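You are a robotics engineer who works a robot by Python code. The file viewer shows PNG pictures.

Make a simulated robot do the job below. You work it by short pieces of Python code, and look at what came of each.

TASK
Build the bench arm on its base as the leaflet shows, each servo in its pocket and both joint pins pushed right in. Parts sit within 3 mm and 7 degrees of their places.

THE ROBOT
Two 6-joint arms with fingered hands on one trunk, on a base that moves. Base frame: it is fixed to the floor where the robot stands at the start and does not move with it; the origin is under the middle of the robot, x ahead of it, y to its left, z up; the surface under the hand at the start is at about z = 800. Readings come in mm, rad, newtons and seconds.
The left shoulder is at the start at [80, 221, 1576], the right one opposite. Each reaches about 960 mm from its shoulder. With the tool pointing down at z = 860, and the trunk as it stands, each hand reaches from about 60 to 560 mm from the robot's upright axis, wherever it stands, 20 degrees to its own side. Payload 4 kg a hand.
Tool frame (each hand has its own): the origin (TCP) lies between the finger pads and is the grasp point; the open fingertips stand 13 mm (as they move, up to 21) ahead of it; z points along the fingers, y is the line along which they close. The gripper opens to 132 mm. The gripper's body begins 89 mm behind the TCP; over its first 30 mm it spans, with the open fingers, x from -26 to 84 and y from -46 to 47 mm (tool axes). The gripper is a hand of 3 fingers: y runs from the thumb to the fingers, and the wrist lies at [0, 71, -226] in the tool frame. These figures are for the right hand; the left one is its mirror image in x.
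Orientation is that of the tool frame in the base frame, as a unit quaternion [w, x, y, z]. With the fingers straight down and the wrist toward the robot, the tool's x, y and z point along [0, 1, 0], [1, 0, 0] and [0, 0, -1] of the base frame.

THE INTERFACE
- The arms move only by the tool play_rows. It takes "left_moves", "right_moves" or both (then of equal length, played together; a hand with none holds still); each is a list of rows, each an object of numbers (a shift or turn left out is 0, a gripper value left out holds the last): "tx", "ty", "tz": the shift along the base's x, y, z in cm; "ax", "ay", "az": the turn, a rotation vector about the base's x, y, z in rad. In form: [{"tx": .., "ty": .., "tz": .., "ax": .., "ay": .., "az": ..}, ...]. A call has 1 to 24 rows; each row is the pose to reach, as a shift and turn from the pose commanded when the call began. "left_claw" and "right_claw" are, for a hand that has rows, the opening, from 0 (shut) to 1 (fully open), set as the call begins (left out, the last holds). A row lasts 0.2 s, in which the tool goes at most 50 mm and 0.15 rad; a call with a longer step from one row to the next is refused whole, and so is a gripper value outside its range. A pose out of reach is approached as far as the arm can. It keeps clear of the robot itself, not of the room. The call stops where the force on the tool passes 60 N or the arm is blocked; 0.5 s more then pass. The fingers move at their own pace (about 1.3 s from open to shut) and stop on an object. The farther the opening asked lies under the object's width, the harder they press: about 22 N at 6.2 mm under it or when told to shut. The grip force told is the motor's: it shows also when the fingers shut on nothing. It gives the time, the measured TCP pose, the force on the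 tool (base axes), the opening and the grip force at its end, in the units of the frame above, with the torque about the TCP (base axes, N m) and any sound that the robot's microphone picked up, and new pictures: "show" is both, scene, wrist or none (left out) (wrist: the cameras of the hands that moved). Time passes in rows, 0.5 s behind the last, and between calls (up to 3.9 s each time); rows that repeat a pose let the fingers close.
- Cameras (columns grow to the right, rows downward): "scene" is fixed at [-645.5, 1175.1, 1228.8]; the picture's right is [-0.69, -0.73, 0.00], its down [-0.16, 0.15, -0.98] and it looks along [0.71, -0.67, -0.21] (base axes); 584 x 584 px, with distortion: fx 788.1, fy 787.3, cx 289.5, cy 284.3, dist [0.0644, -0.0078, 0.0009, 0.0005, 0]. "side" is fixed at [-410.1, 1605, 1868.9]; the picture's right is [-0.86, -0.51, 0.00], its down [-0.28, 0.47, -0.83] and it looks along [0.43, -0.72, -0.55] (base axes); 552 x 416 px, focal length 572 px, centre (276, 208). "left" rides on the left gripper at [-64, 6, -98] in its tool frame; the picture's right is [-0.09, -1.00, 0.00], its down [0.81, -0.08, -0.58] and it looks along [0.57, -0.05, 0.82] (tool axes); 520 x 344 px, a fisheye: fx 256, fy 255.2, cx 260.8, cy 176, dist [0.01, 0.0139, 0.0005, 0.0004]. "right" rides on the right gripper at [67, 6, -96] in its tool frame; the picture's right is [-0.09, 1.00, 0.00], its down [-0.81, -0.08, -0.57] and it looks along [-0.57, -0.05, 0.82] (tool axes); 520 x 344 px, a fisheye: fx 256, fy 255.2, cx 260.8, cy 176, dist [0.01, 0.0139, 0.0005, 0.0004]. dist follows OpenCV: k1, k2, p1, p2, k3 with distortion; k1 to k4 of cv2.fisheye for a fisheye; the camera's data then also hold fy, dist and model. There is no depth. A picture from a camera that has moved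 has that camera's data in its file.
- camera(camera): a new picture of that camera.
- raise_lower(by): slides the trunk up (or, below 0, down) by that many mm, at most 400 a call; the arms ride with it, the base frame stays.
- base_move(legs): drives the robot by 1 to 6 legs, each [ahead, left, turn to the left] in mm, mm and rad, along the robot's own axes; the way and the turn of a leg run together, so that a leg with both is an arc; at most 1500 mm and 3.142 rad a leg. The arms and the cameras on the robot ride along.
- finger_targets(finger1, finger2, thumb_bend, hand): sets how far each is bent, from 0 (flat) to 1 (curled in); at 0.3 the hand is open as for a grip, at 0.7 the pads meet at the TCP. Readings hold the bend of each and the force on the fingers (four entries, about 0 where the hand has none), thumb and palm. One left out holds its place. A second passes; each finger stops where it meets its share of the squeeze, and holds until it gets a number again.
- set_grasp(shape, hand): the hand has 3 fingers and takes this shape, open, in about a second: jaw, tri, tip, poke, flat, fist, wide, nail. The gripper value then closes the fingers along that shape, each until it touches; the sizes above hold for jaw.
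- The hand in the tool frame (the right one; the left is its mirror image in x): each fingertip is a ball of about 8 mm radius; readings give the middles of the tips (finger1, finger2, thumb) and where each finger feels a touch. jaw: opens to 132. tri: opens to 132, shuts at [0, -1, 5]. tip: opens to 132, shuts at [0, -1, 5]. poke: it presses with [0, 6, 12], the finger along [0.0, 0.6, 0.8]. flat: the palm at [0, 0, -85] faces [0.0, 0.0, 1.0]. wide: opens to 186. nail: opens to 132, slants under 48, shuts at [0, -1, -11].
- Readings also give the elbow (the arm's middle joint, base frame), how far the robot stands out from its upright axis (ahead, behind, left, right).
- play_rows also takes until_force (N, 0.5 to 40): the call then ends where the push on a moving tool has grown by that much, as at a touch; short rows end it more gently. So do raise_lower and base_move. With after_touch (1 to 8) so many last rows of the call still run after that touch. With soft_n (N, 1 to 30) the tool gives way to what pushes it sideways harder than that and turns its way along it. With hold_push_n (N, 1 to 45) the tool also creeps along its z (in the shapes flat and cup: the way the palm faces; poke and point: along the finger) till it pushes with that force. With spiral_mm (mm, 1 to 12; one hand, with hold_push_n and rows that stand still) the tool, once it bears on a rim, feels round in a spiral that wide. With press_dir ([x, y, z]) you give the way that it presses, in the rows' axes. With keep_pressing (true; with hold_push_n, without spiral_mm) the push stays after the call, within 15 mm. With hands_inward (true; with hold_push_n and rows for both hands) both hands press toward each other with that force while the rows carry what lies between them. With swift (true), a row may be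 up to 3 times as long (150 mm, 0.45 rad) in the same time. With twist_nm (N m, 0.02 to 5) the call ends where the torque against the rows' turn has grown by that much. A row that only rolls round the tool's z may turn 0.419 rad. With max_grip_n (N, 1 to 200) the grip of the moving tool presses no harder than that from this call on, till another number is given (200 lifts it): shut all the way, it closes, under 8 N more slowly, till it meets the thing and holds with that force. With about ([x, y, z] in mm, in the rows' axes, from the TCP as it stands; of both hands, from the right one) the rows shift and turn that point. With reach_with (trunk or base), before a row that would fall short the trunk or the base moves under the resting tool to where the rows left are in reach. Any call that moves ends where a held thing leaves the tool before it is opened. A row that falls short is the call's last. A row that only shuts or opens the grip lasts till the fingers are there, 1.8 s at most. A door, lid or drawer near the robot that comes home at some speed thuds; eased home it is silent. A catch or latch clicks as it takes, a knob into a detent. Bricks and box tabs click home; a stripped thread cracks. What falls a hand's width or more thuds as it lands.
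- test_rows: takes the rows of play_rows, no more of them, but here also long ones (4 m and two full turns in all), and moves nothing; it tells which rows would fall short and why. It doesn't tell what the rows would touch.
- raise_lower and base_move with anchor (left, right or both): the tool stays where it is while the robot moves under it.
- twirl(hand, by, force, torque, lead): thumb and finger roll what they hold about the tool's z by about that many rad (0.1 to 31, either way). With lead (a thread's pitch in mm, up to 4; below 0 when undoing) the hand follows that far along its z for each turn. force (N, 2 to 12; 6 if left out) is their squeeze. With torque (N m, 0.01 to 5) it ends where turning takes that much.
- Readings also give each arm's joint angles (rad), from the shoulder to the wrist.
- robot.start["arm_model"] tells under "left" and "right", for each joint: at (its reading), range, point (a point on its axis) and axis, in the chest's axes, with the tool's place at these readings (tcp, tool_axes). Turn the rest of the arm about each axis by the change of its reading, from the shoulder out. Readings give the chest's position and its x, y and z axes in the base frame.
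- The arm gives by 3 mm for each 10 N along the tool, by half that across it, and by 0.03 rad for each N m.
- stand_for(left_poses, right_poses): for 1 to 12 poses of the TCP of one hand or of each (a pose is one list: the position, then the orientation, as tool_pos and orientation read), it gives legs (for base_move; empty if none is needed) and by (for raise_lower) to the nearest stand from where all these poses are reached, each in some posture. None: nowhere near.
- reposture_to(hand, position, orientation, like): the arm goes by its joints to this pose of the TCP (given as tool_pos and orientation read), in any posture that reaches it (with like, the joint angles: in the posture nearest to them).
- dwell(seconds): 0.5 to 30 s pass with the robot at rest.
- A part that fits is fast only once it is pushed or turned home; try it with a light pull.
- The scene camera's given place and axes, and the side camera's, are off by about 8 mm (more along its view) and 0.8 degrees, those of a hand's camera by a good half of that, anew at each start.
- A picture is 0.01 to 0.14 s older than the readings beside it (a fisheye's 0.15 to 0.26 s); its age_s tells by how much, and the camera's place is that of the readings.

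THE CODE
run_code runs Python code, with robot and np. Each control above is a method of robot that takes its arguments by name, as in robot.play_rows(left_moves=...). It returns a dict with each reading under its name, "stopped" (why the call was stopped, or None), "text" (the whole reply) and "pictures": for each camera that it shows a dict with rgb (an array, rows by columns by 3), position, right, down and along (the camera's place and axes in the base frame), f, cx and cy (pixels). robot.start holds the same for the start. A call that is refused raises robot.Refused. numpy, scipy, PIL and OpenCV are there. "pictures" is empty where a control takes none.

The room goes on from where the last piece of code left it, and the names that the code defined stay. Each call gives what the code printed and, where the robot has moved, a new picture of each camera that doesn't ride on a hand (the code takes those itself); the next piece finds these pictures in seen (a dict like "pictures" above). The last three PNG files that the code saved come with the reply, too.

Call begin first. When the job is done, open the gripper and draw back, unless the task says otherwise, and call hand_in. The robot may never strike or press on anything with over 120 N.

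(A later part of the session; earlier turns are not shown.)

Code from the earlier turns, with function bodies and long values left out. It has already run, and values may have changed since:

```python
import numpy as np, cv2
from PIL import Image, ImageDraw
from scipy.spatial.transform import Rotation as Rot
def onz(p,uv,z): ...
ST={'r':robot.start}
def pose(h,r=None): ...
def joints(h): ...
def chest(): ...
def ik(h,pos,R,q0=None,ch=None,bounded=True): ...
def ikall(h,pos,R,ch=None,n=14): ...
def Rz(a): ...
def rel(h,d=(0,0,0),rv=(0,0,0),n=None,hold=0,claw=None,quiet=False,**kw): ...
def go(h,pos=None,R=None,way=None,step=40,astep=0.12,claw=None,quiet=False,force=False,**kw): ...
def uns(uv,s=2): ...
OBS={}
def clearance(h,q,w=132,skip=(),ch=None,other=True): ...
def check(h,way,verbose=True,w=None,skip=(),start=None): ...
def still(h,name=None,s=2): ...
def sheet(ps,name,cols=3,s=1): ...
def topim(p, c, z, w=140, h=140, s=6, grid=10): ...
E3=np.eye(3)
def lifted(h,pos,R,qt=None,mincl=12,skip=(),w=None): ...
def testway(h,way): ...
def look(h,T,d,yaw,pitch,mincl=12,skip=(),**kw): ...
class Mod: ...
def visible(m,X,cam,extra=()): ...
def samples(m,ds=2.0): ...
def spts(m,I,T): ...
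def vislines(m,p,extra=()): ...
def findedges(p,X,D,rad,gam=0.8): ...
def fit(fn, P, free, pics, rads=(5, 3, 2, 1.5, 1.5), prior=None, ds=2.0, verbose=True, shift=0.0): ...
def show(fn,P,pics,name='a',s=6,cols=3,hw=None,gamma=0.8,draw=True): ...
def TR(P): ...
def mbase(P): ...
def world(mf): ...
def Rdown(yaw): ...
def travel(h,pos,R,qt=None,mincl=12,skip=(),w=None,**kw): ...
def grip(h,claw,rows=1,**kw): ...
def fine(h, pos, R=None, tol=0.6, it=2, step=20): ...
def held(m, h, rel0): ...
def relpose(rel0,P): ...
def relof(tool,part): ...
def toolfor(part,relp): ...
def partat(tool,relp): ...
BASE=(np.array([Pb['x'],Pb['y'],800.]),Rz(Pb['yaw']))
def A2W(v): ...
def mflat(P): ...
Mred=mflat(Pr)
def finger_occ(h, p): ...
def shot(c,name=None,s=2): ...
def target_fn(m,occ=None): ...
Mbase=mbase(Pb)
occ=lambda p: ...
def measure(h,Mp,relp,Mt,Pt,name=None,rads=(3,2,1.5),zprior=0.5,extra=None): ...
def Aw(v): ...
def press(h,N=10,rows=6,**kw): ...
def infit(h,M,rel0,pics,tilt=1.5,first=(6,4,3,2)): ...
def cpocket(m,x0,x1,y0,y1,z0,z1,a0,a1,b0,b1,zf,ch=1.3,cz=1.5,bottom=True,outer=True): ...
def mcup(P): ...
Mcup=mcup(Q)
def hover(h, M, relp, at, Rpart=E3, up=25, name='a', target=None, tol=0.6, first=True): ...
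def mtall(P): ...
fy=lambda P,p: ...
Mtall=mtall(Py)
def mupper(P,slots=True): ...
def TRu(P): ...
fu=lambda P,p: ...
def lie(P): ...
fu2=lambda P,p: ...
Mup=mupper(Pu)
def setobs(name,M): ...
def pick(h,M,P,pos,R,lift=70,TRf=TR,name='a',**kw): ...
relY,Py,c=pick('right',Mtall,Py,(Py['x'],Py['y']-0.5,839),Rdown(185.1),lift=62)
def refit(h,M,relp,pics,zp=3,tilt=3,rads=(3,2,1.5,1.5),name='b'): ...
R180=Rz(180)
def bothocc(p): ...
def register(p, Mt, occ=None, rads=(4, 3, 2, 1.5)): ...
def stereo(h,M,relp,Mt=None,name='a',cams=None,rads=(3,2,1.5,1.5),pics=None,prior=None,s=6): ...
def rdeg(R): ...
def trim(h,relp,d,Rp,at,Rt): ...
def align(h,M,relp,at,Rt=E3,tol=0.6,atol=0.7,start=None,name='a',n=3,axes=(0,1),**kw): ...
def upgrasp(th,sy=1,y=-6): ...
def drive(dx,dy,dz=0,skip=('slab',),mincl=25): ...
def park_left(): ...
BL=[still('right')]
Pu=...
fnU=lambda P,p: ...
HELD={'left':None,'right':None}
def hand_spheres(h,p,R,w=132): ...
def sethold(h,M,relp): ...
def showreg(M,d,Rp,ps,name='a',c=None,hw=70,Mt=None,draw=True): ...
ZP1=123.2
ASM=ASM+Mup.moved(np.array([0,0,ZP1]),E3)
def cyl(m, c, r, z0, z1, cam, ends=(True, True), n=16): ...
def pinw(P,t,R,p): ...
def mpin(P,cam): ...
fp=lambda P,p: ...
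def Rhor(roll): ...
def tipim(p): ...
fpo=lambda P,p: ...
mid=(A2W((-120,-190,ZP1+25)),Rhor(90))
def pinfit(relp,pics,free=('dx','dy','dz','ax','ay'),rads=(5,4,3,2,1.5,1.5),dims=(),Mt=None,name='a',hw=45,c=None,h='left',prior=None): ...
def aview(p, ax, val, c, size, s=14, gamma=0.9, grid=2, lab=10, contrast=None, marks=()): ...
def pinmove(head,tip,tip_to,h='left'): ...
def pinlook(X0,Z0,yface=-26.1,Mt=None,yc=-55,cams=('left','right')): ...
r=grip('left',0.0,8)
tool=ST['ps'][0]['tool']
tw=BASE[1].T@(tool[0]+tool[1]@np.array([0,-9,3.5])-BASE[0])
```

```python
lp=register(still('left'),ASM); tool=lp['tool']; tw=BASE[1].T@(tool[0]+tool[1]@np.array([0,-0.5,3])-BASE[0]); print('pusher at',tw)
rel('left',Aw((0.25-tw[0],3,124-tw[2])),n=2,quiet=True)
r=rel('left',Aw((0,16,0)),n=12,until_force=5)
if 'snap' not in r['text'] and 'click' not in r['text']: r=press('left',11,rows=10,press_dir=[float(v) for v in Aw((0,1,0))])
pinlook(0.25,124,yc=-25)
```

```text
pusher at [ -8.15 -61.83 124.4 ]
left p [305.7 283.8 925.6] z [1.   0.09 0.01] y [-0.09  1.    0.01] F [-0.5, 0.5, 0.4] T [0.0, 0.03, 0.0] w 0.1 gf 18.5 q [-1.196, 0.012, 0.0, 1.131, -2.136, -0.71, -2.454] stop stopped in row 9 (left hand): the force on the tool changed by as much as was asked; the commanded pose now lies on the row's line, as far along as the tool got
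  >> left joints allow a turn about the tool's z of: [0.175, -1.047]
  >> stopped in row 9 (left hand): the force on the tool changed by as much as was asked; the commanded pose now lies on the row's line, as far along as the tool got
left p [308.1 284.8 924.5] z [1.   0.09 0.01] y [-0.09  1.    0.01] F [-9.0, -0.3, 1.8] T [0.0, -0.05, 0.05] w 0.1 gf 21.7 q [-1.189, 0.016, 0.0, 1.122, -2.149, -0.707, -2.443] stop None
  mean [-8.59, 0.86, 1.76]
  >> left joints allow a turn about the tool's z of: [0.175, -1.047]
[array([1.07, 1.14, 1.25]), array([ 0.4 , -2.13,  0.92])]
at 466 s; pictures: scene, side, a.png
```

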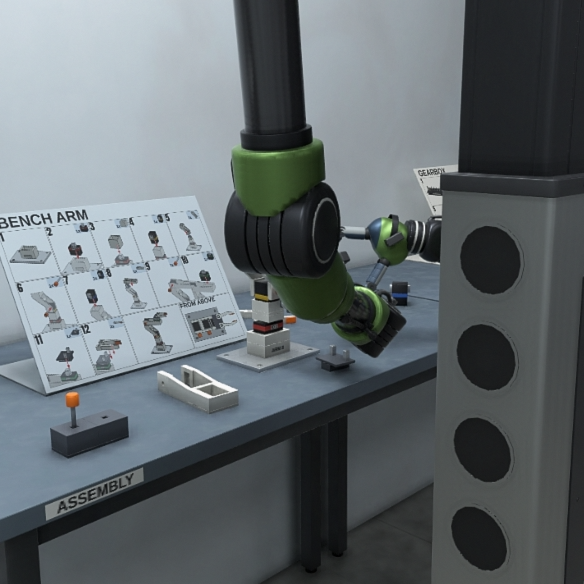

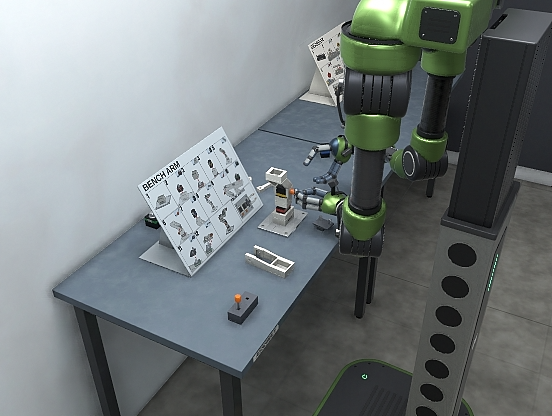

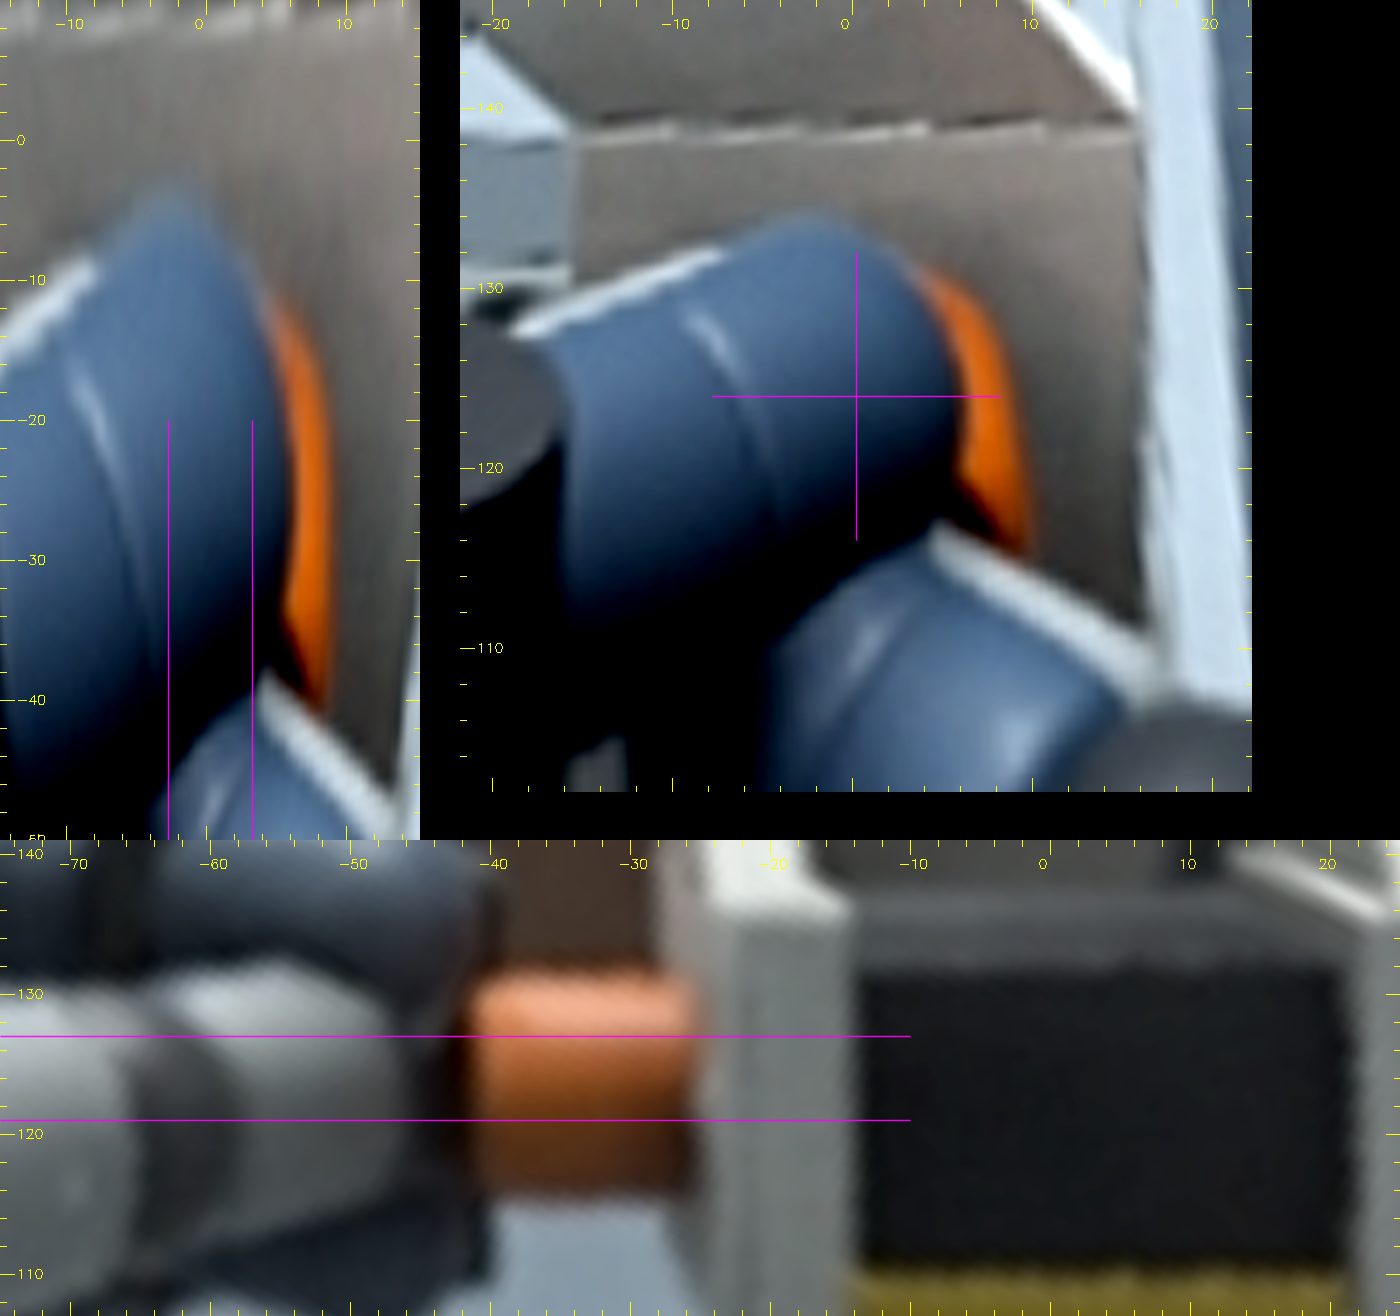

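```python
r=press('left',14,rows=10,press_dir=[float(v) for v in Aw((0,1,0))])
rel('left',Aw((0,-30,0)),n=4)
pinlook(0.25,124,yc=-5)
r2=look('right',A2W((0,10,ZP1)),200,112,15,mincl=20)
if r2:
    r2=register(r2,ASM); Image.fromarray(aview(r2,0,0,(0,ZP1),(110,60),12)).save('b.png')
```

```text
left p [308.3 284.9 924.5] z [1.   0.09 0.01] y [-0.09  1.    0.01] F [-12.7, 0.7, 1.2] T [-0.01, 0.0, 0.04] w 0.1 gf 21.8 q [-1.187, 0.017, 0.0, 1.122, -2.152, -0.705, -2.442] stop None
  mean [-13.27, 1.47, 2.42]
  >> left joints allow a turn about the tool's z of: [0.175, -1.047]
left p [284.5 282.9 924.3] z [1.   0.09 0.01] y [-0.09  1.    0.01] F [0.4, 0.3, -0.7] T [0.0, -0.04, -0.04] w 0.1 gf 21.8 q [-1.258, -0.007, 0.0, 1.152, -2.077, -0.757, -2.499] stop None
  >> left joints allow a turn about the tool's z of: [0.175, -1.047]
[array([-0.1 ,  0.65,  0.16]), array([-0.19, -1.8 ,  0.85])]
at 473 s; pictures: scene, side, a.png, b.png
```

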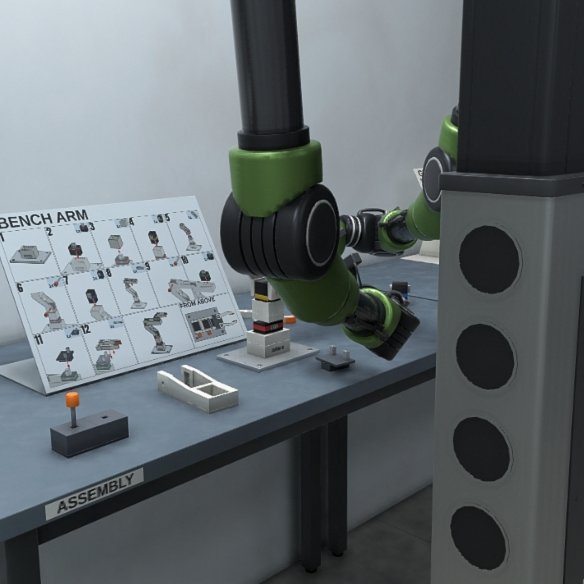

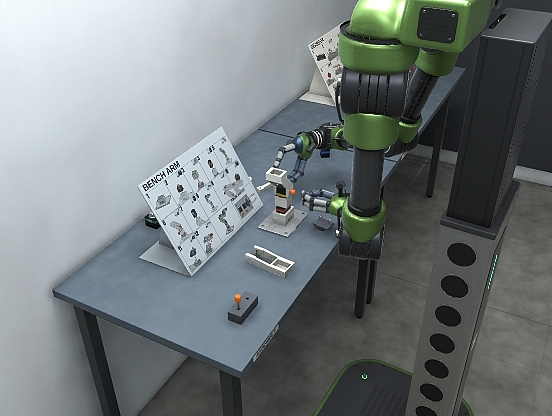

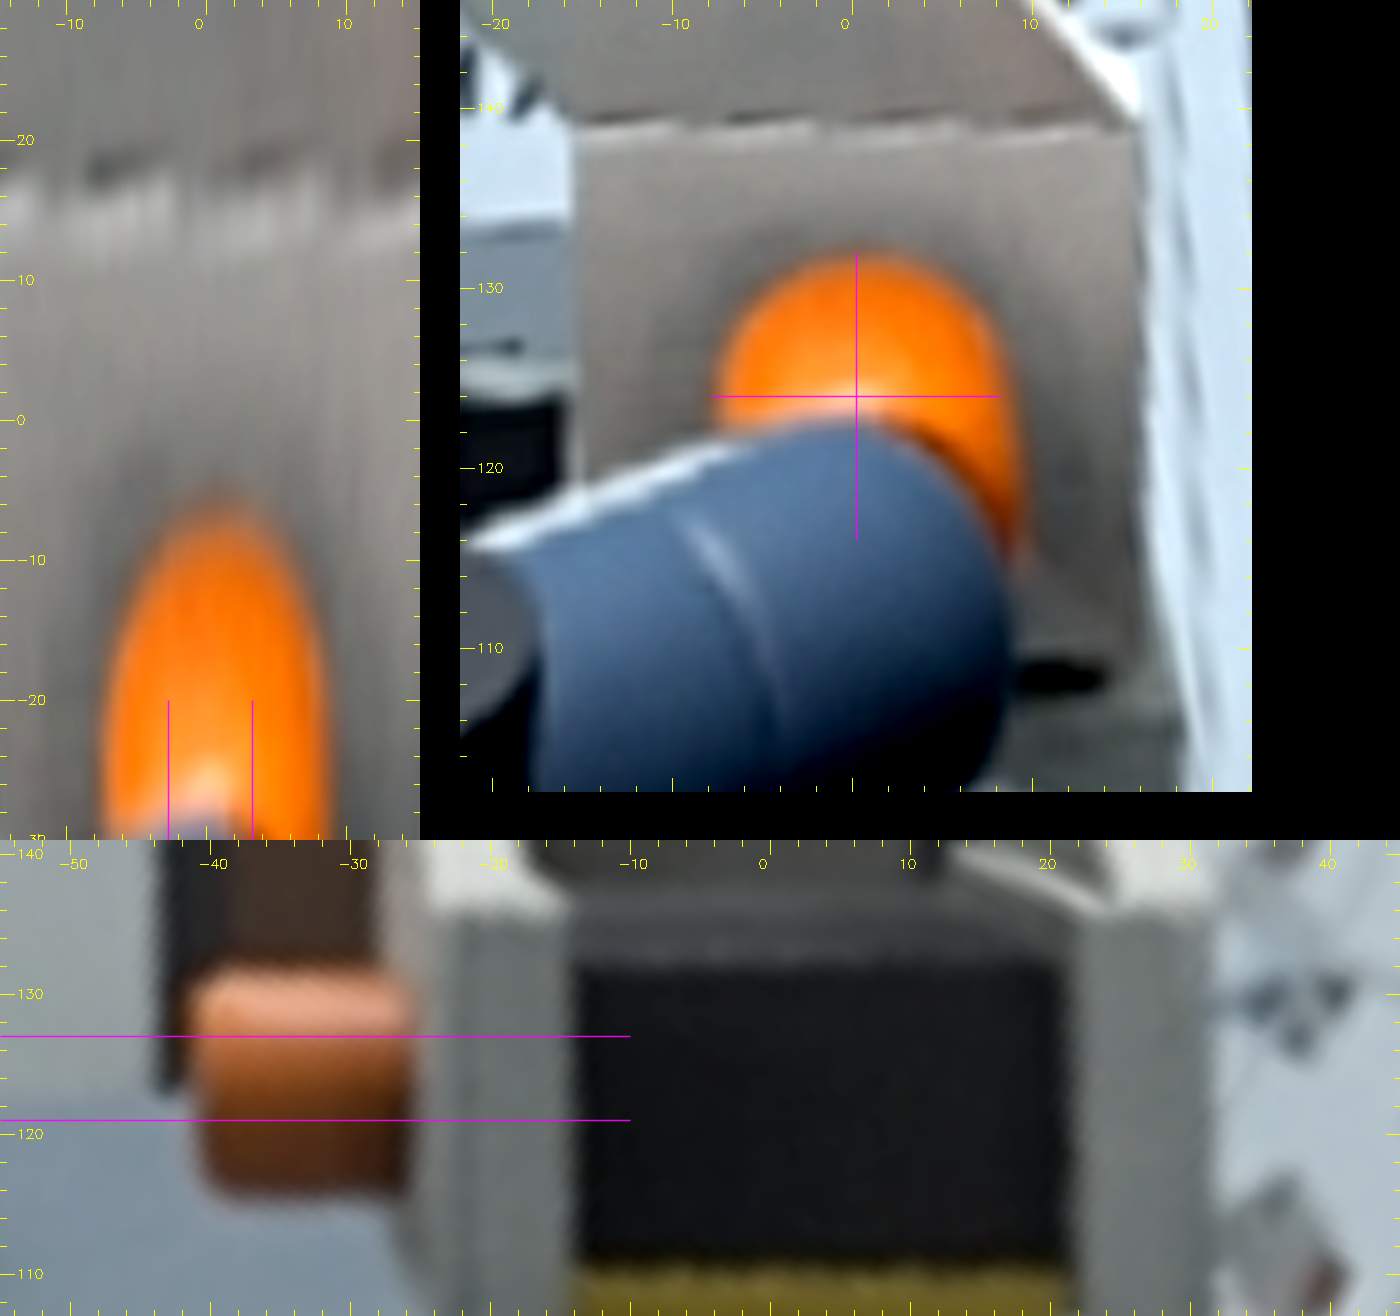

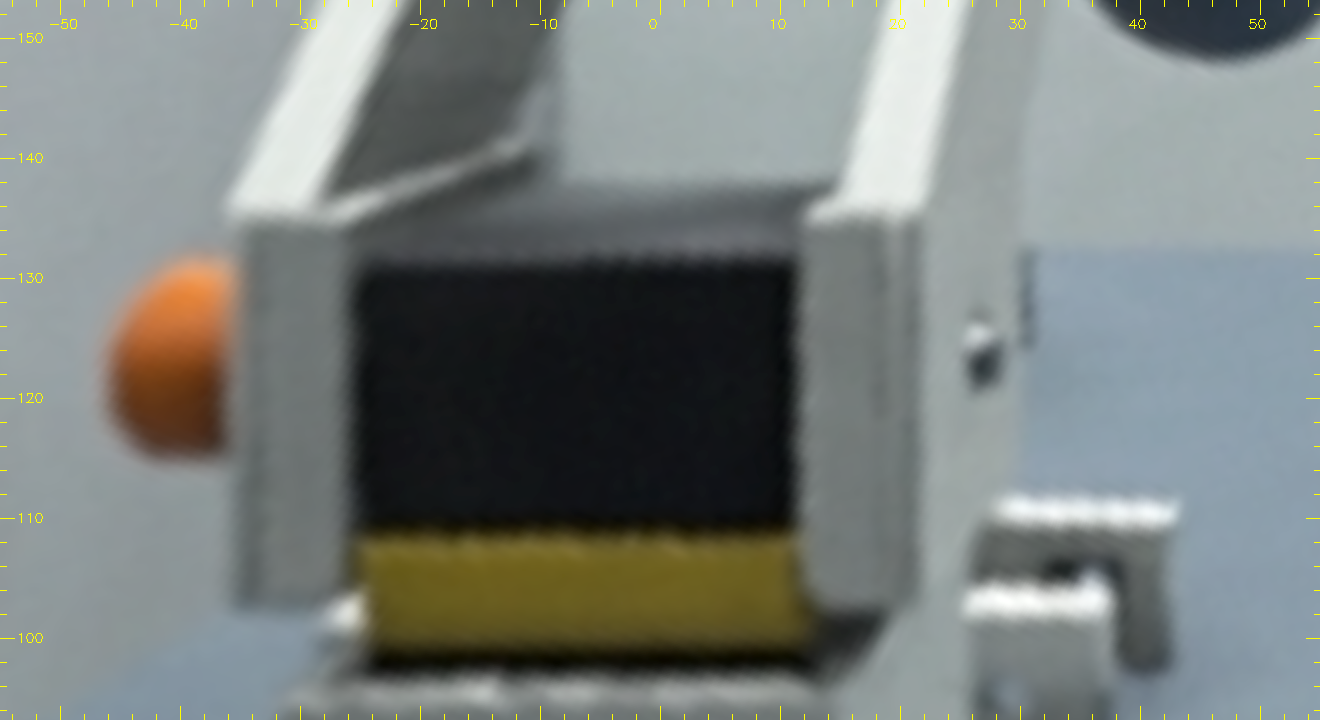

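```python
OBS['head1']=(A2W((0,-34,124)),BASE[1],(8,8,8))
go('left',way=[(A2W((0,-150,ZP1)),Rhor(90)),mid],step=30)
go('right',pose('right')[0]+Aw((70,0,30)),step=25)
grip('left',1.0,6)
park_left()
pr=(np.array([360,40,960.]),Rdown(-110))
sol=ikall('right',*pr); print(sol, joints('right'))
travel('right',*pr,qt=[q for q,m in sol if q[5]>0][0],mincl=20)
print(onz(BL[0],[uns((470,232),1.5)],848.5))
```

```text
left p [165.  395.6 947.5] z [ 1.    0.05 -0.  ] y [-0.05  1.   -0.  ] F [-0.1, 0.2, -0.5] T [0.0, 0.01, -0.01] w 0.1 gf 22.2 q [-1.649, -0.391, 0.0, 1.569, -1.817, -1.049, -2.679] stop None
  >> left joints allow a turn about the tool's z of: [0.175, -1.571]
right p [409.6 142.9 965.1] z [ 0.2   0.85 -0.49] y [-0.3  -0.42 -0.85] F [-0.8, -0.2, 0.6] T [0.01, 0.0, -0.01] w 55.8 gf 0.0 q [0.632, 0.344, 0.0, 0.99, -1.459, 1.88, -1.595] stop None
  >> right joints allow a turn about the tool's z of: [3.316, -0.175]
left p [165.1 395.4 947.4] z [1.   0.05 0.  ] y [-0.05  1.   -0.  ] F [0.6, 0.8, -0.2] T [0.01, -0.02, -0.01] w 131.3 gf 0.1 q [-1.649, -0.389, 0.0, 1.567, -1.817, -1.051, -2.679] stop None
  tips [[-12.1, 74.1, 5.2], [12.1, 74.1, 4.6], [0.6, -75.5, 3.3]] ff [0.1, 0.1, 0.0, 0.0, 0.0, 0.0]
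  >> left joints allow a turn about the tool's z of: [0.175, -1.571]
park [ 145.25 1093.1  1085.22]
left p [ 144.9 1094.1 1085.3] z [ 0.49  0.31 -0.82] y [ 0.26 -0.95 -0.2 ] F [0.6, 0.3, -0.4] T [-0.01, -0.01, 0.0] w 131.3 gf 0.1 q [1.26, -0.051, 0.0, 2.21, -0.061, -1.107, -2.405] stop None
  >> left joints allow a turn about the tool's z of: [0.349, -1.222]
[(array([ 0.54,  0.21,  0.  ,  1.68, -2.4 ,  1.93, -1.51]), 0.07595844538419749), (array([ 0.54,  0.21,  0.  ,  1.68,  0.74, -1.93,  1.63]), 0.07599936939325347)] [ 0.63  0.34  0.    0.99 -1.46  1.88 -1.59]
right p [359.5  42.2 959.7] z [-0. -0. -1.] y [-0.34 -0.94  0.  ] F [-0.3, -0.1, -0.3] T [0.01, 0.0, -0.03] w 55.9 gf 0.1 q [0.546, 0.204, 0.0, 1.688, -2.402, 1.941, -1.508] stop None
  >> right joints allow a turn about the tool's z of: [1.222, 0.0]
[[ 450.  -184.3  848.5]]
at 492 s; pictures: scene, side
```

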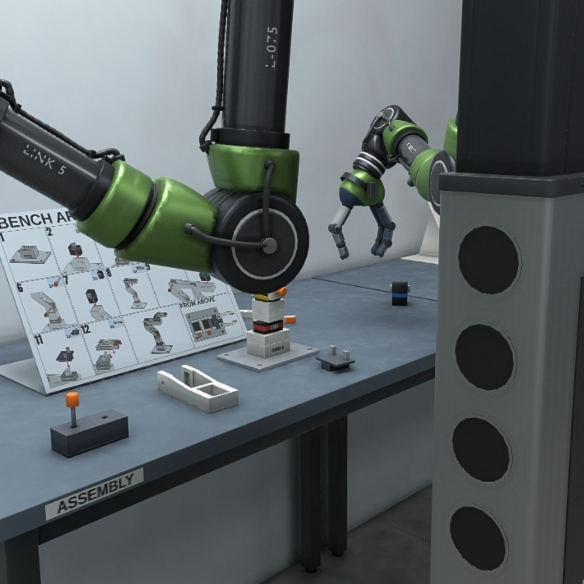

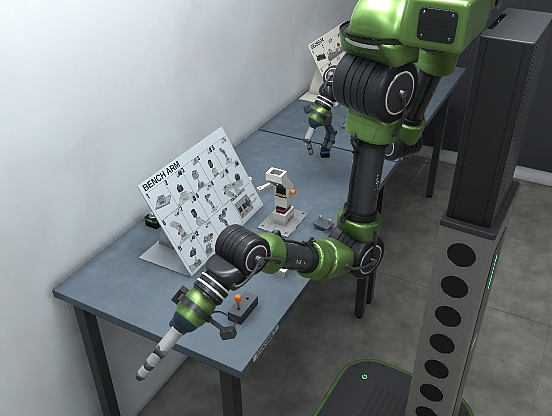

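```python
drive(125,-160,50)
B2=[]
for yaw,pitch in ((0,88),(-20,58)):
    a=look('right',(450,-182,830),200,yaw,pitch,mincl=15)
    if a: B2.append(a); print(joints('right'))
Image.fromarray(topim(B2[0],(450,-182),848.5,80,80,7)).save('b.png'); sheet(B2,'a',2,1.5)
```

```text
{}
[-3.3, 268.3, 0.004] [-2.6, 270.3, 1523.9] None [-776.0, 64.0]
left p [ 268.6  936.  1135.8] z [ 0.49  0.31 -0.82] y [ 0.26 -0.94 -0.2 ] F [0.1, -0.6, 0.1] T [0.0, -0.01, 0.0] w 131.3 gf 0.1 q [1.26, -0.049, 0.0, 2.211, -0.063, -1.11, -2.405] stop None
right p [ 485.2 -118.7 1010.3] z [-0. -0. -1.] y [-0.34 -0.94  0.  ] F [-0.4, -0.6, 1.0] T [-0.04, -0.01, 0.01] w 55.9 gf 0.1 q [0.548, 0.204, 0.0, 1.689, -2.4, 1.943, -1.506] stop None
[ 0.61 -0.22  0.    1.74 -2.53  0.83 -1.7 ]
[ 0.39  0.01  0.    1.58 -0.69 -1.55 -1.72]
at 509 s; pictures: scene, side, b.png, a.png
```

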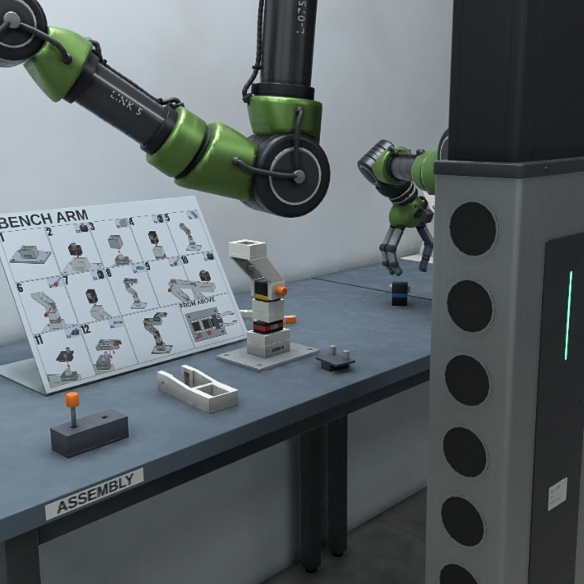

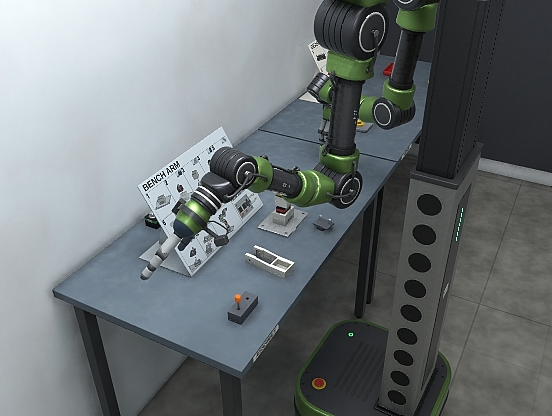

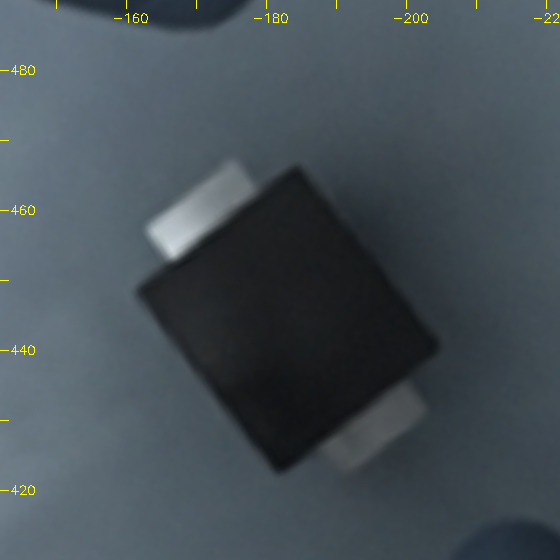

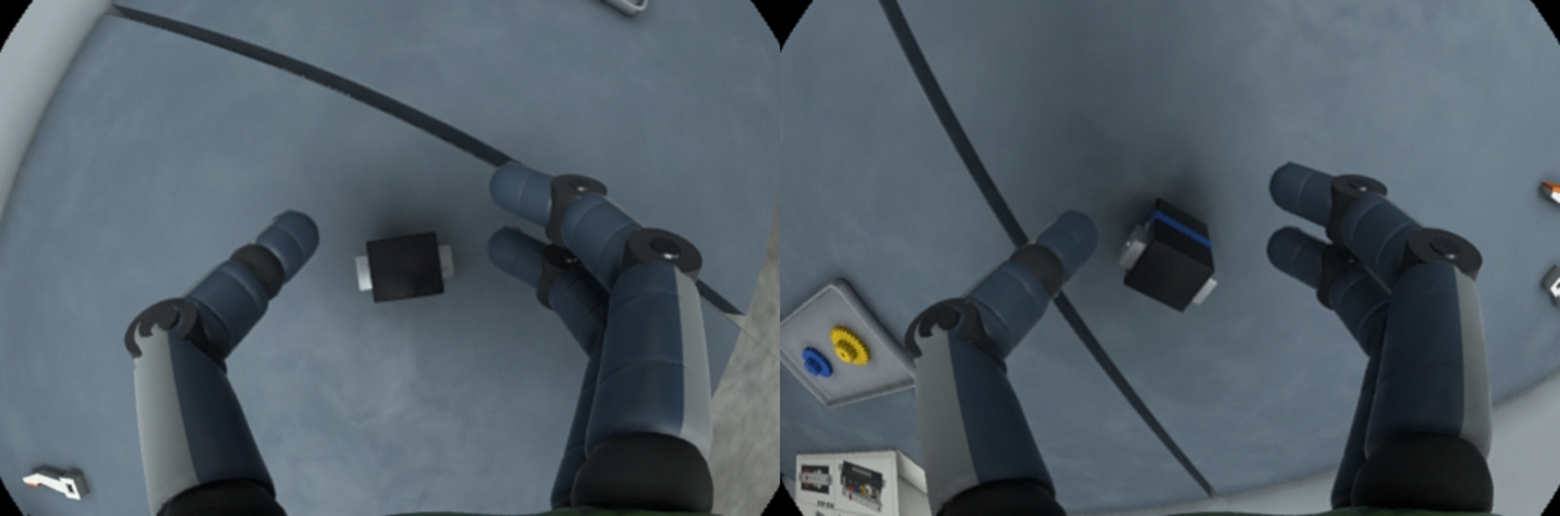

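```python
Pbl=dict(Py,x=444.5,y=-183,yaw=-52)
Pbl=fit(target_fn(Mtall),Pbl,['x','y','yaw'],B2+BL,rads=(5,3,2,1.5))
fit(fy,Pbl,['x','y','yaw','l','w','h','bs','bo','bz'],B2+BL,rads=(2,1.5),shift=0.7)
OBS['blue']=((Pbl['x'],Pbl['y'],824),Rz(Pbl['yaw']),(15,23,24.5))
ZB=ZP1+0.6+Pu['z3']-17.3
cp,cR=chest()
for yw,yp in ((Pbl['yaw'],-87.5),(Pbl['yaw']+180,92.5)):
    print(yw,'pick',[(q.round(2).tolist(),round(m,2)) for q,m in ikall('right',np.array([Pbl['x'],Pbl['y'],839]),Rdown(yw),n=8)])
    for x,y,z in ((0,270,1576),(0,430,1576),(-80,430,1576),(-80,330,1576),(0,540,1576)):
        print('   place',x,y,z,[(q.round(2).tolist(),round(m,2)) for q,m in ikall('right',A2W((-45,0,ZB+17.3+20+38)),Rdown(yp),(np.array([x,y,z]),E3),n=8)])
```

```text
x=444.62(0.1) y=-183.58(0.1) yaw=-51.49(0.3) | n 408 med 0.29
x=444.37(0.3) y=-183.59(0.3) yaw=-51.77(0.3) l=29.24(0.2) w=33.58(0.2) h=48.81(0.4) bs=16.22(0.3) bo=23.00(0.1) bz=37.95(0.4) | n 440 med 0.23
-51.48710508509496 pick [([0.6, 0.41, 0.0, 0.88, 0.2, -1.96, 0.31], 0.05)]
   place 0 270 1576 [([-0.64, -0.04, 0.0, 1.99, 0.56, -1.53, 2.27], 0.48), ([-0.64, -0.04, 0.0, 1.99, -2.58, 1.53, -0.87], 0.28)]
   place 0 430 1576 [([-0.18, -0.21, 0.0, 2.16, 0.71, -1.78, 1.92], 0.23), ([-0.18, -0.21, 0.0, 2.16, -2.43, 1.78, -1.22], 0.23)]
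   place -80 430 1576 [([-0.14, -0.0, 0.0, 1.95, 0.72, -1.8, 1.9], 0.21), ([-0.14, -0.0, 0.0, 1.95, -2.43, 1.8, -1.25], 0.2)]
   place -80 330 1576 [([-0.4, 0.07, 0.0, 1.87, 0.65, -1.64, 2.07], 0.36), ([-0.39, 0.07, 0.0, 1.87, -2.49, 1.64, -1.07], 0.36)]
   place 0 540 1576 [([0.2, -0.21, 0.0, 2.16, 0.76, -2.01, 1.65], 0.0), ([0.2, -0.21, 0.0, 2.16, -2.38, 2.01, -1.49], 0.0)]
128.51289491490505 pick [([0.49, -0.0, 0.0, 1.44, -0.36, -0.81, -2.57], 0.43), ([0.49, -0.0, 0.0, 1.44, 2.78, 0.81, 0.57], 0.08)]
   place 0 270 1576 []
   place 0 430 1576 []
   place -80 430 1576 []
   place -80 330 1576 []
   place 0 540 1576 []
at 509 s; pictures: none, as the robot has not moved
```

```python
Rg=Rdown(Pbl['yaw']+180); pre=(np.array([Pbl['x'],Pbl['y'],895.]),Rg)
travel('right',*pre,qt=ik('right',*pre,np.array([0.49,0,0,1.44,-0.36,-0.81,-2.57]))[0],mincl=12)
grip('right',0.38,3)
a=still('right'); Pbl=fit(target_fn(Mtall),Pbl,['x','y','yaw'],[a],rads=(5,3,2,1.5))
relB,Pbl,c=pick('right',Mtall,Pbl,(Pbl['x'],Pbl['y'],840),Rdown(Pbl['yaw']+180),lift=80)
relB=refit('right',Mtall,relB,[c])
```

```text
right p [ 445.3 -184.3  894.9] z [ 0. -0. -1.] y [-0.62  0.78 -0.  ] F [0.0, 0.2, -0.3] T [0.02, 0.01, 0.0] w 55.9 gf 0.1 q [0.501, -0.031, 0.0, 1.635, -0.311, -0.967, -2.649] stop None
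  >> right joints allow a turn about the tool's z of: [1.92, -0.175]
right p [ 445.2 -184.3  894.8] z [ 0. -0. -1.] y [-0.62  0.78 -0.  ] F [-0.7, -0.6, 0.5] T [-0.01, 0.01, -0.01] w 48.5 gf 0.1 q [0.501, -0.033, 0.0, 1.635, -0.311, -0.967, -2.649] stop None
  tips [[12.0, 32.7, 5.1], [-11.3, 32.8, 4.7], [-0.1, -34.3, 3.1]] ff [0.0, 0.0, 0.0, 0.1, 0.0, 0.0]
  >> right joints allow a turn about the tool's z of: [1.92, -0.175]
x=444.64(0.1) y=-183.35(0.1) yaw=-51.80(0.4) | n 162 med 0.22
fine right [ 443.08 -183.63  838.84] err [1.56 0.28 1.16] [-0.28  0.07 -0.34] F [0.3, -0.1, 0.2]
x=444.04(0.1) y=-183.35(0.1) yaw=-51.93(0.3) | n 156 med 0.33
part in tool [-0.76 -0.5  38.84]
right p [ 442.5 -183.9  837.8] z [ 0.  0. -1.] y [-0.62  0.78  0.  ] F [0.5, -0.2, 0.0] T [-0.03, 0.0, 0.01] w 26.4 gf 21.6 q [0.506, -0.014, 0.0, 1.452, -0.34, -0.81, -2.59] stop None
  tips [[12.2, 23.0, 4.7], [-12.5, 21.6, 4.8], [-0.3, -18.7, 3.5]] ff [10.3, 10.6, 0.0, 0.0, 20.9, 0.0]
  >> right joints allow a turn about the tool's z of: [5.76, -0.175]
right p [ 444.5 -185.1  920.8] z [ 0.  0. -1.] y [-0.62  0.78  0.  ] F [0.1, 0.0, 0.3] T [-0.01, 0.01, 0.0] w 26.4 gf 21.9 q [0.508, -0.038, 0.0, 1.714, -0.284, -1.035, -2.683] stop None
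  >> right joints allow a turn about the tool's z of: [1.745, -0.175]
dx=-1.44(0.2) dy=-0.19(0.2) dz=0.95(0.3) ax=-0.62(0.3) ay=-2.26(0.3) az=0.00(0.3) | n 137 med 0.22
dx=0.08(0.2) dy=-0.28(0.2) dz=0.80(0.3) ax=0.27(0.3) ay=-0.24(0.3) az=0.07(0.3) | n 143 med 0.21
at 522 s; pictures: scene, side, a.png, b.png
```

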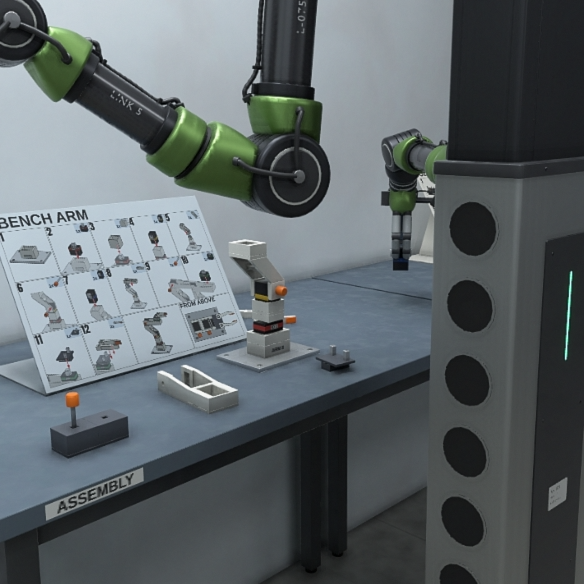

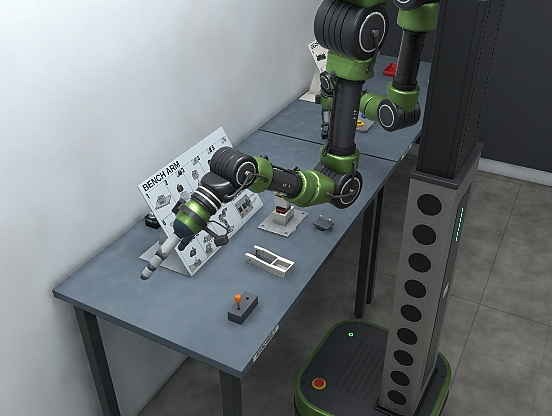

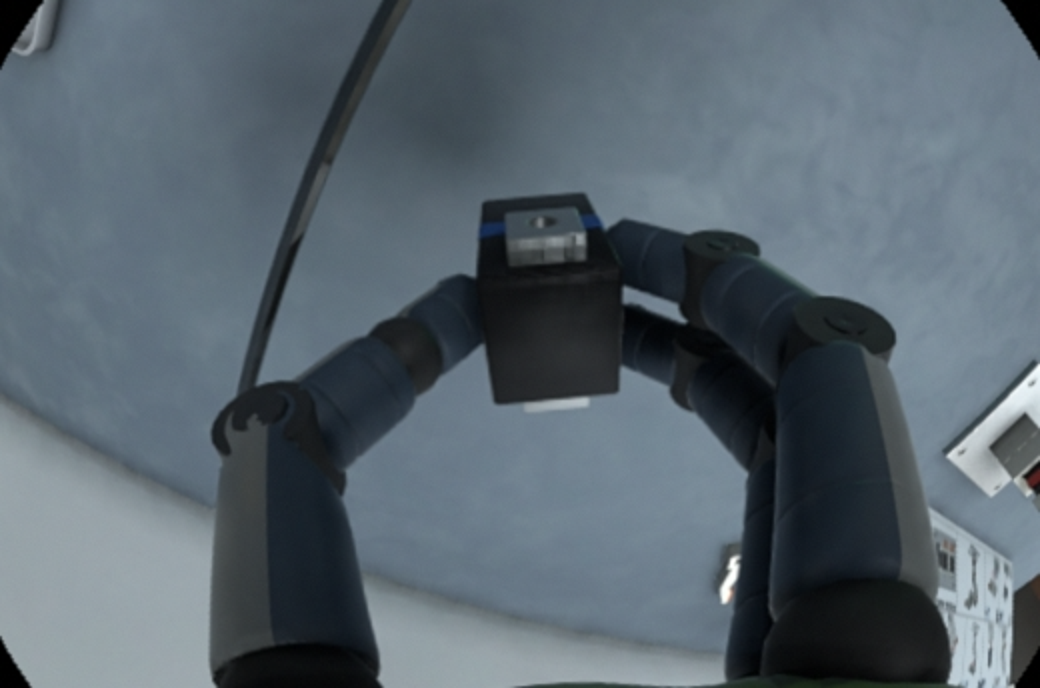

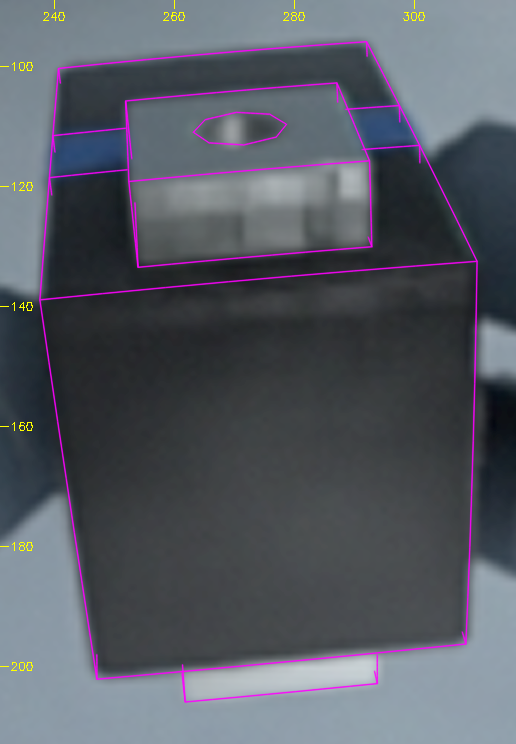

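```python
del OBS['blue']; sethold('right',Mtall,relB)
drive(-60,60,50)
tp=toolfor((A2W((-45,0,ZB+17.3+30)),BASE[1]@R180),relB); print(tp)
pr=(np.array([400,190,1080.]),tp[1])
q=ik('right',*pr,np.array([-0.4,0.07,0,1.87,0.65,-1.64,2.07])); print(q)
way=lifted('right',*pr,qt=q[0],mincl=30); print({k:round(v) for k,v in ST['cl'].items() if v<70}); print(np.array([w[0] for w in way[::8]])); print(testway('right',way))
```

```text
{}
[-59.6, 328.9, 0.001] [-59.5, 327.1, 1572.6] None [-825.0, 15.0]
left p [ 211.7  994.5 1186.7] z [ 0.49  0.31 -0.82] y [ 0.26 -0.94 -0.2 ] F [0.2, -0.2, 0.2] T [-0.03, 0.02, 0.03] w 131.3 gf 0.0 q [1.257, -0.047, 0.0, 2.213, -0.066, -1.115, -2.405] stop None
right p [ 385.4 -123.6  968.1] z [-0.    0.01 -1.  ] y [-0.62  0.78  0.01] F [-0.2, -0.8, -0.3] T [0.03, 0.0, 0.02] w 26.4 gf 21.7 q [0.508, -0.038, 0.0, 1.717, -0.284, -1.038, -2.684] stop None
(array([ 358.98,  332.71, 1077.68]), array([[ 1.  ,  0.05, -0.01],
       [ 0.05, -1.  , -0.05],
       [-0.01,  0.05, -1.  ]]))
(array([-0.06,  0.07,  0.  ,  1.93,  0.7 , -1.91,  1.86]), 3.196835853346372e-09, 0.09840053728558473)
{}
[[ 392.95 -113.05  969.24]
 [ 452.97  -37.11  993.48]
 [ 504.87   17.06 1033.13]
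 [ 541.43   48.81 1069.75]
 [ 558.35   67.18 1089.68]
 [ 552.62   85.01 1090.11]
 [ 522.5   111.64 1079.29]
 [ 469.44  148.49 1071.54]
 [ 400.    190.   1080.  ]]
(False, 'right hand would fall short: row 19, 20, 21, 22, 23, 24 (row 19: joint 6 at its end (1 is at the shoulder); short by 6.0 mm and 2.199 rad; another posture of the arm reaches the last pose; with reach_with the robot looks for a place from which the rows are in reach)\nright fingertips at the last pose, as now bent (base frame): [[411.0, 168.0, 1076.0], [387.0, 167.0, 1077.0], [397.0, 209.0, 1077.0]]')
at 525 s; pictures: scene, side
```

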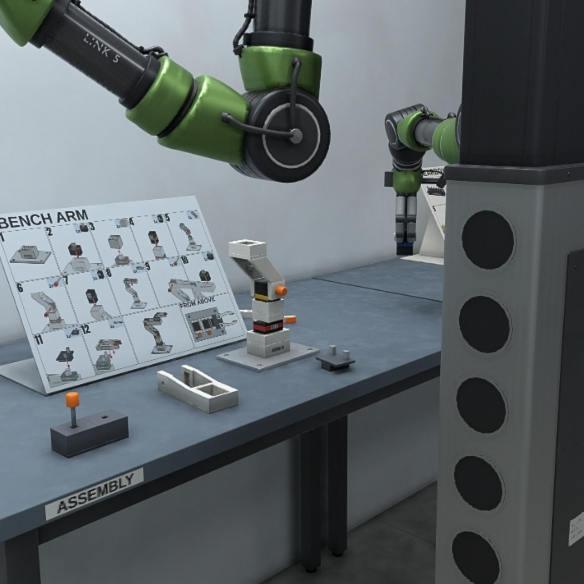

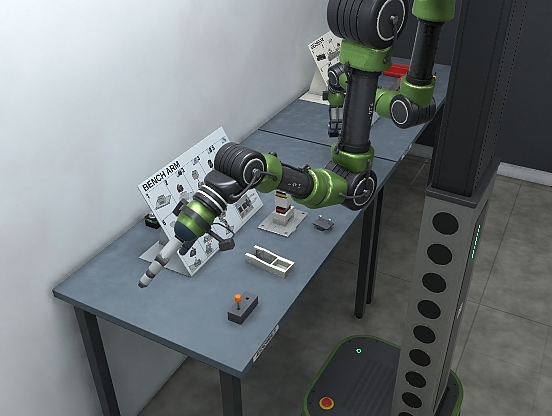

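```python
def gosplit(h,way,**kw):
    while way:
        R0=pose(h)[1]; n=0; acc=0; Rp=R0
        for p_,R_ in way:
            acc+=np.linalg.norm(Rot.from_matrix(R_@Rp.T).as_rotvec()); Rp=R_
            if acc>2.5 and n>0: break
            n+=1
        ok,t=testway(h,way[:n])
        if not ok: raise RuntimeError(t)
        r=go(h,way=way[:n],force=True,**kw); way=way[n:]
    return r
gosplit('right',way)
tp=toolfor((A2W((-45,0,ZB+17.3+12)),BASE[1]@R180),relB)
w2=[(tp[0]+[0,0,18],tp[1]),tp]; check('right',w2); print(testway('right',w2))
```

```text
right p [ 558.6   72.1 1091.6] z [ 0.87  0.15 -0.46] y [ 0.48 -0.09  0.88] F [0.6, 0.7, -0.3] T [0.01, 0.04, 0.01] w 26.1 gf 21.8 q [0.206, 0.017, 0.0, 1.838, 0.246, -1.517, -0.243] stop None
  >> right joints allow a turn about the tool's z of: [3.316, -2.443]
right p [ 399.8  188.7 1080.4] z [-0.01 -0.06 -1.  ] y [ 0.05 -1.    0.06] F [0.2, 0.2, -0.4] T [-0.02, -0.02, -0.01] w 26.1 gf 21.3 q [-0.052, 0.063, 0.0, 1.944, 0.695, -1.922, 1.852] stop None
  >> right joints allow a turn about the tool's z of: [1.222, 0.0]
check right err 0.0 margin 0.13 q [-0.44  0.04  0.    1.9   0.6  -1.65  2.11] {'box': 9, 'strut': 18}
(True, 'every row is in reach\nright fingertips at the last pose, as now bent (base frame): [[371.0, 313.0, 1057.0], [347.0, 311.0, 1057.0], [357.0, 353.0, 1055.0]]')
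at 541 s; pictures: scene, side
```

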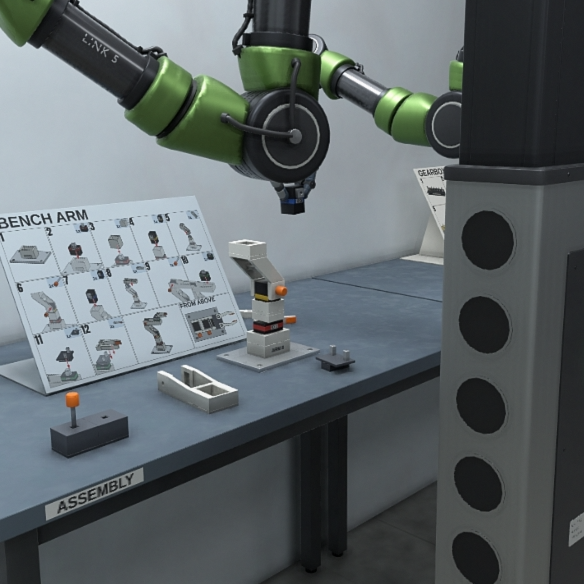

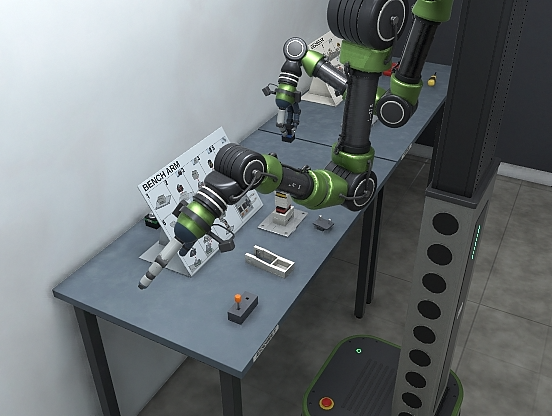

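```python
go('right',way=w2,step=20)
ZP1=123.8
STACK=Mbase+Mred.moved(np.array([0,0,29.9]),E3)+Mcup.moved(np.array([0,0,68.6]),E3)+Mtall.moved(np.array([0,0,86.6]),E3)
ASM=STACK+Mup.moved(np.array([0,0,ZP1]),E3)
TOPU=Mup.moved(np.array([0,0,ZP1]),E3)+STACK.occ()
ZRIM=ZP1+Pu['z3']; CX=Pu['cx']
l1=look('left',A2W((CX,0,ZRIM+10)),215,-87,22,mincl=25)
r1=still('right'); l1=shot('left')
relB=refit('right',Mtall,relB,[r1],name='b')
d,Rp,relB2=stereo('right',Mtall,relB,Mt=TOPU,pics=[r1,l1]); print(rdeg(Rp@R180.T),ZRIM,CX)
```

```text
right p [ 358.3  332.9 1059.6] z [-0.01 -0.05 -1.  ] y [ 0.05 -1.    0.05] F [-0.1, -0.4, -0.6] T [0.0, 0.0, 0.0] w 26.0 gf 21.7 q [-0.436, 0.033, 0.0, 1.915, 0.604, -1.656, 2.107] stop None
  >> right joints allow a turn about the tool's z of: [0.873, -0.524]
dx=-0.40(0.2) dy=-0.15(0.2) dz=-0.04(0.3) ax=-0.10(0.3) ay=2.21(0.3) az=-0.05(0.3) | n 136 med 0.22
reg [array([-1.09,  0.54,  0.14]), array([-1.65,  0.59, -1.19])] inhand [-0.1  -0.06  0.54  0.27  0.18 -0.01] | at [-43.83   1.1  222.96]
[-0.27 -2.03  0.1 ] 210.6733615937688 -44.84542470874321
at 549 s; pictures: scene, side, b.png, a.png
```

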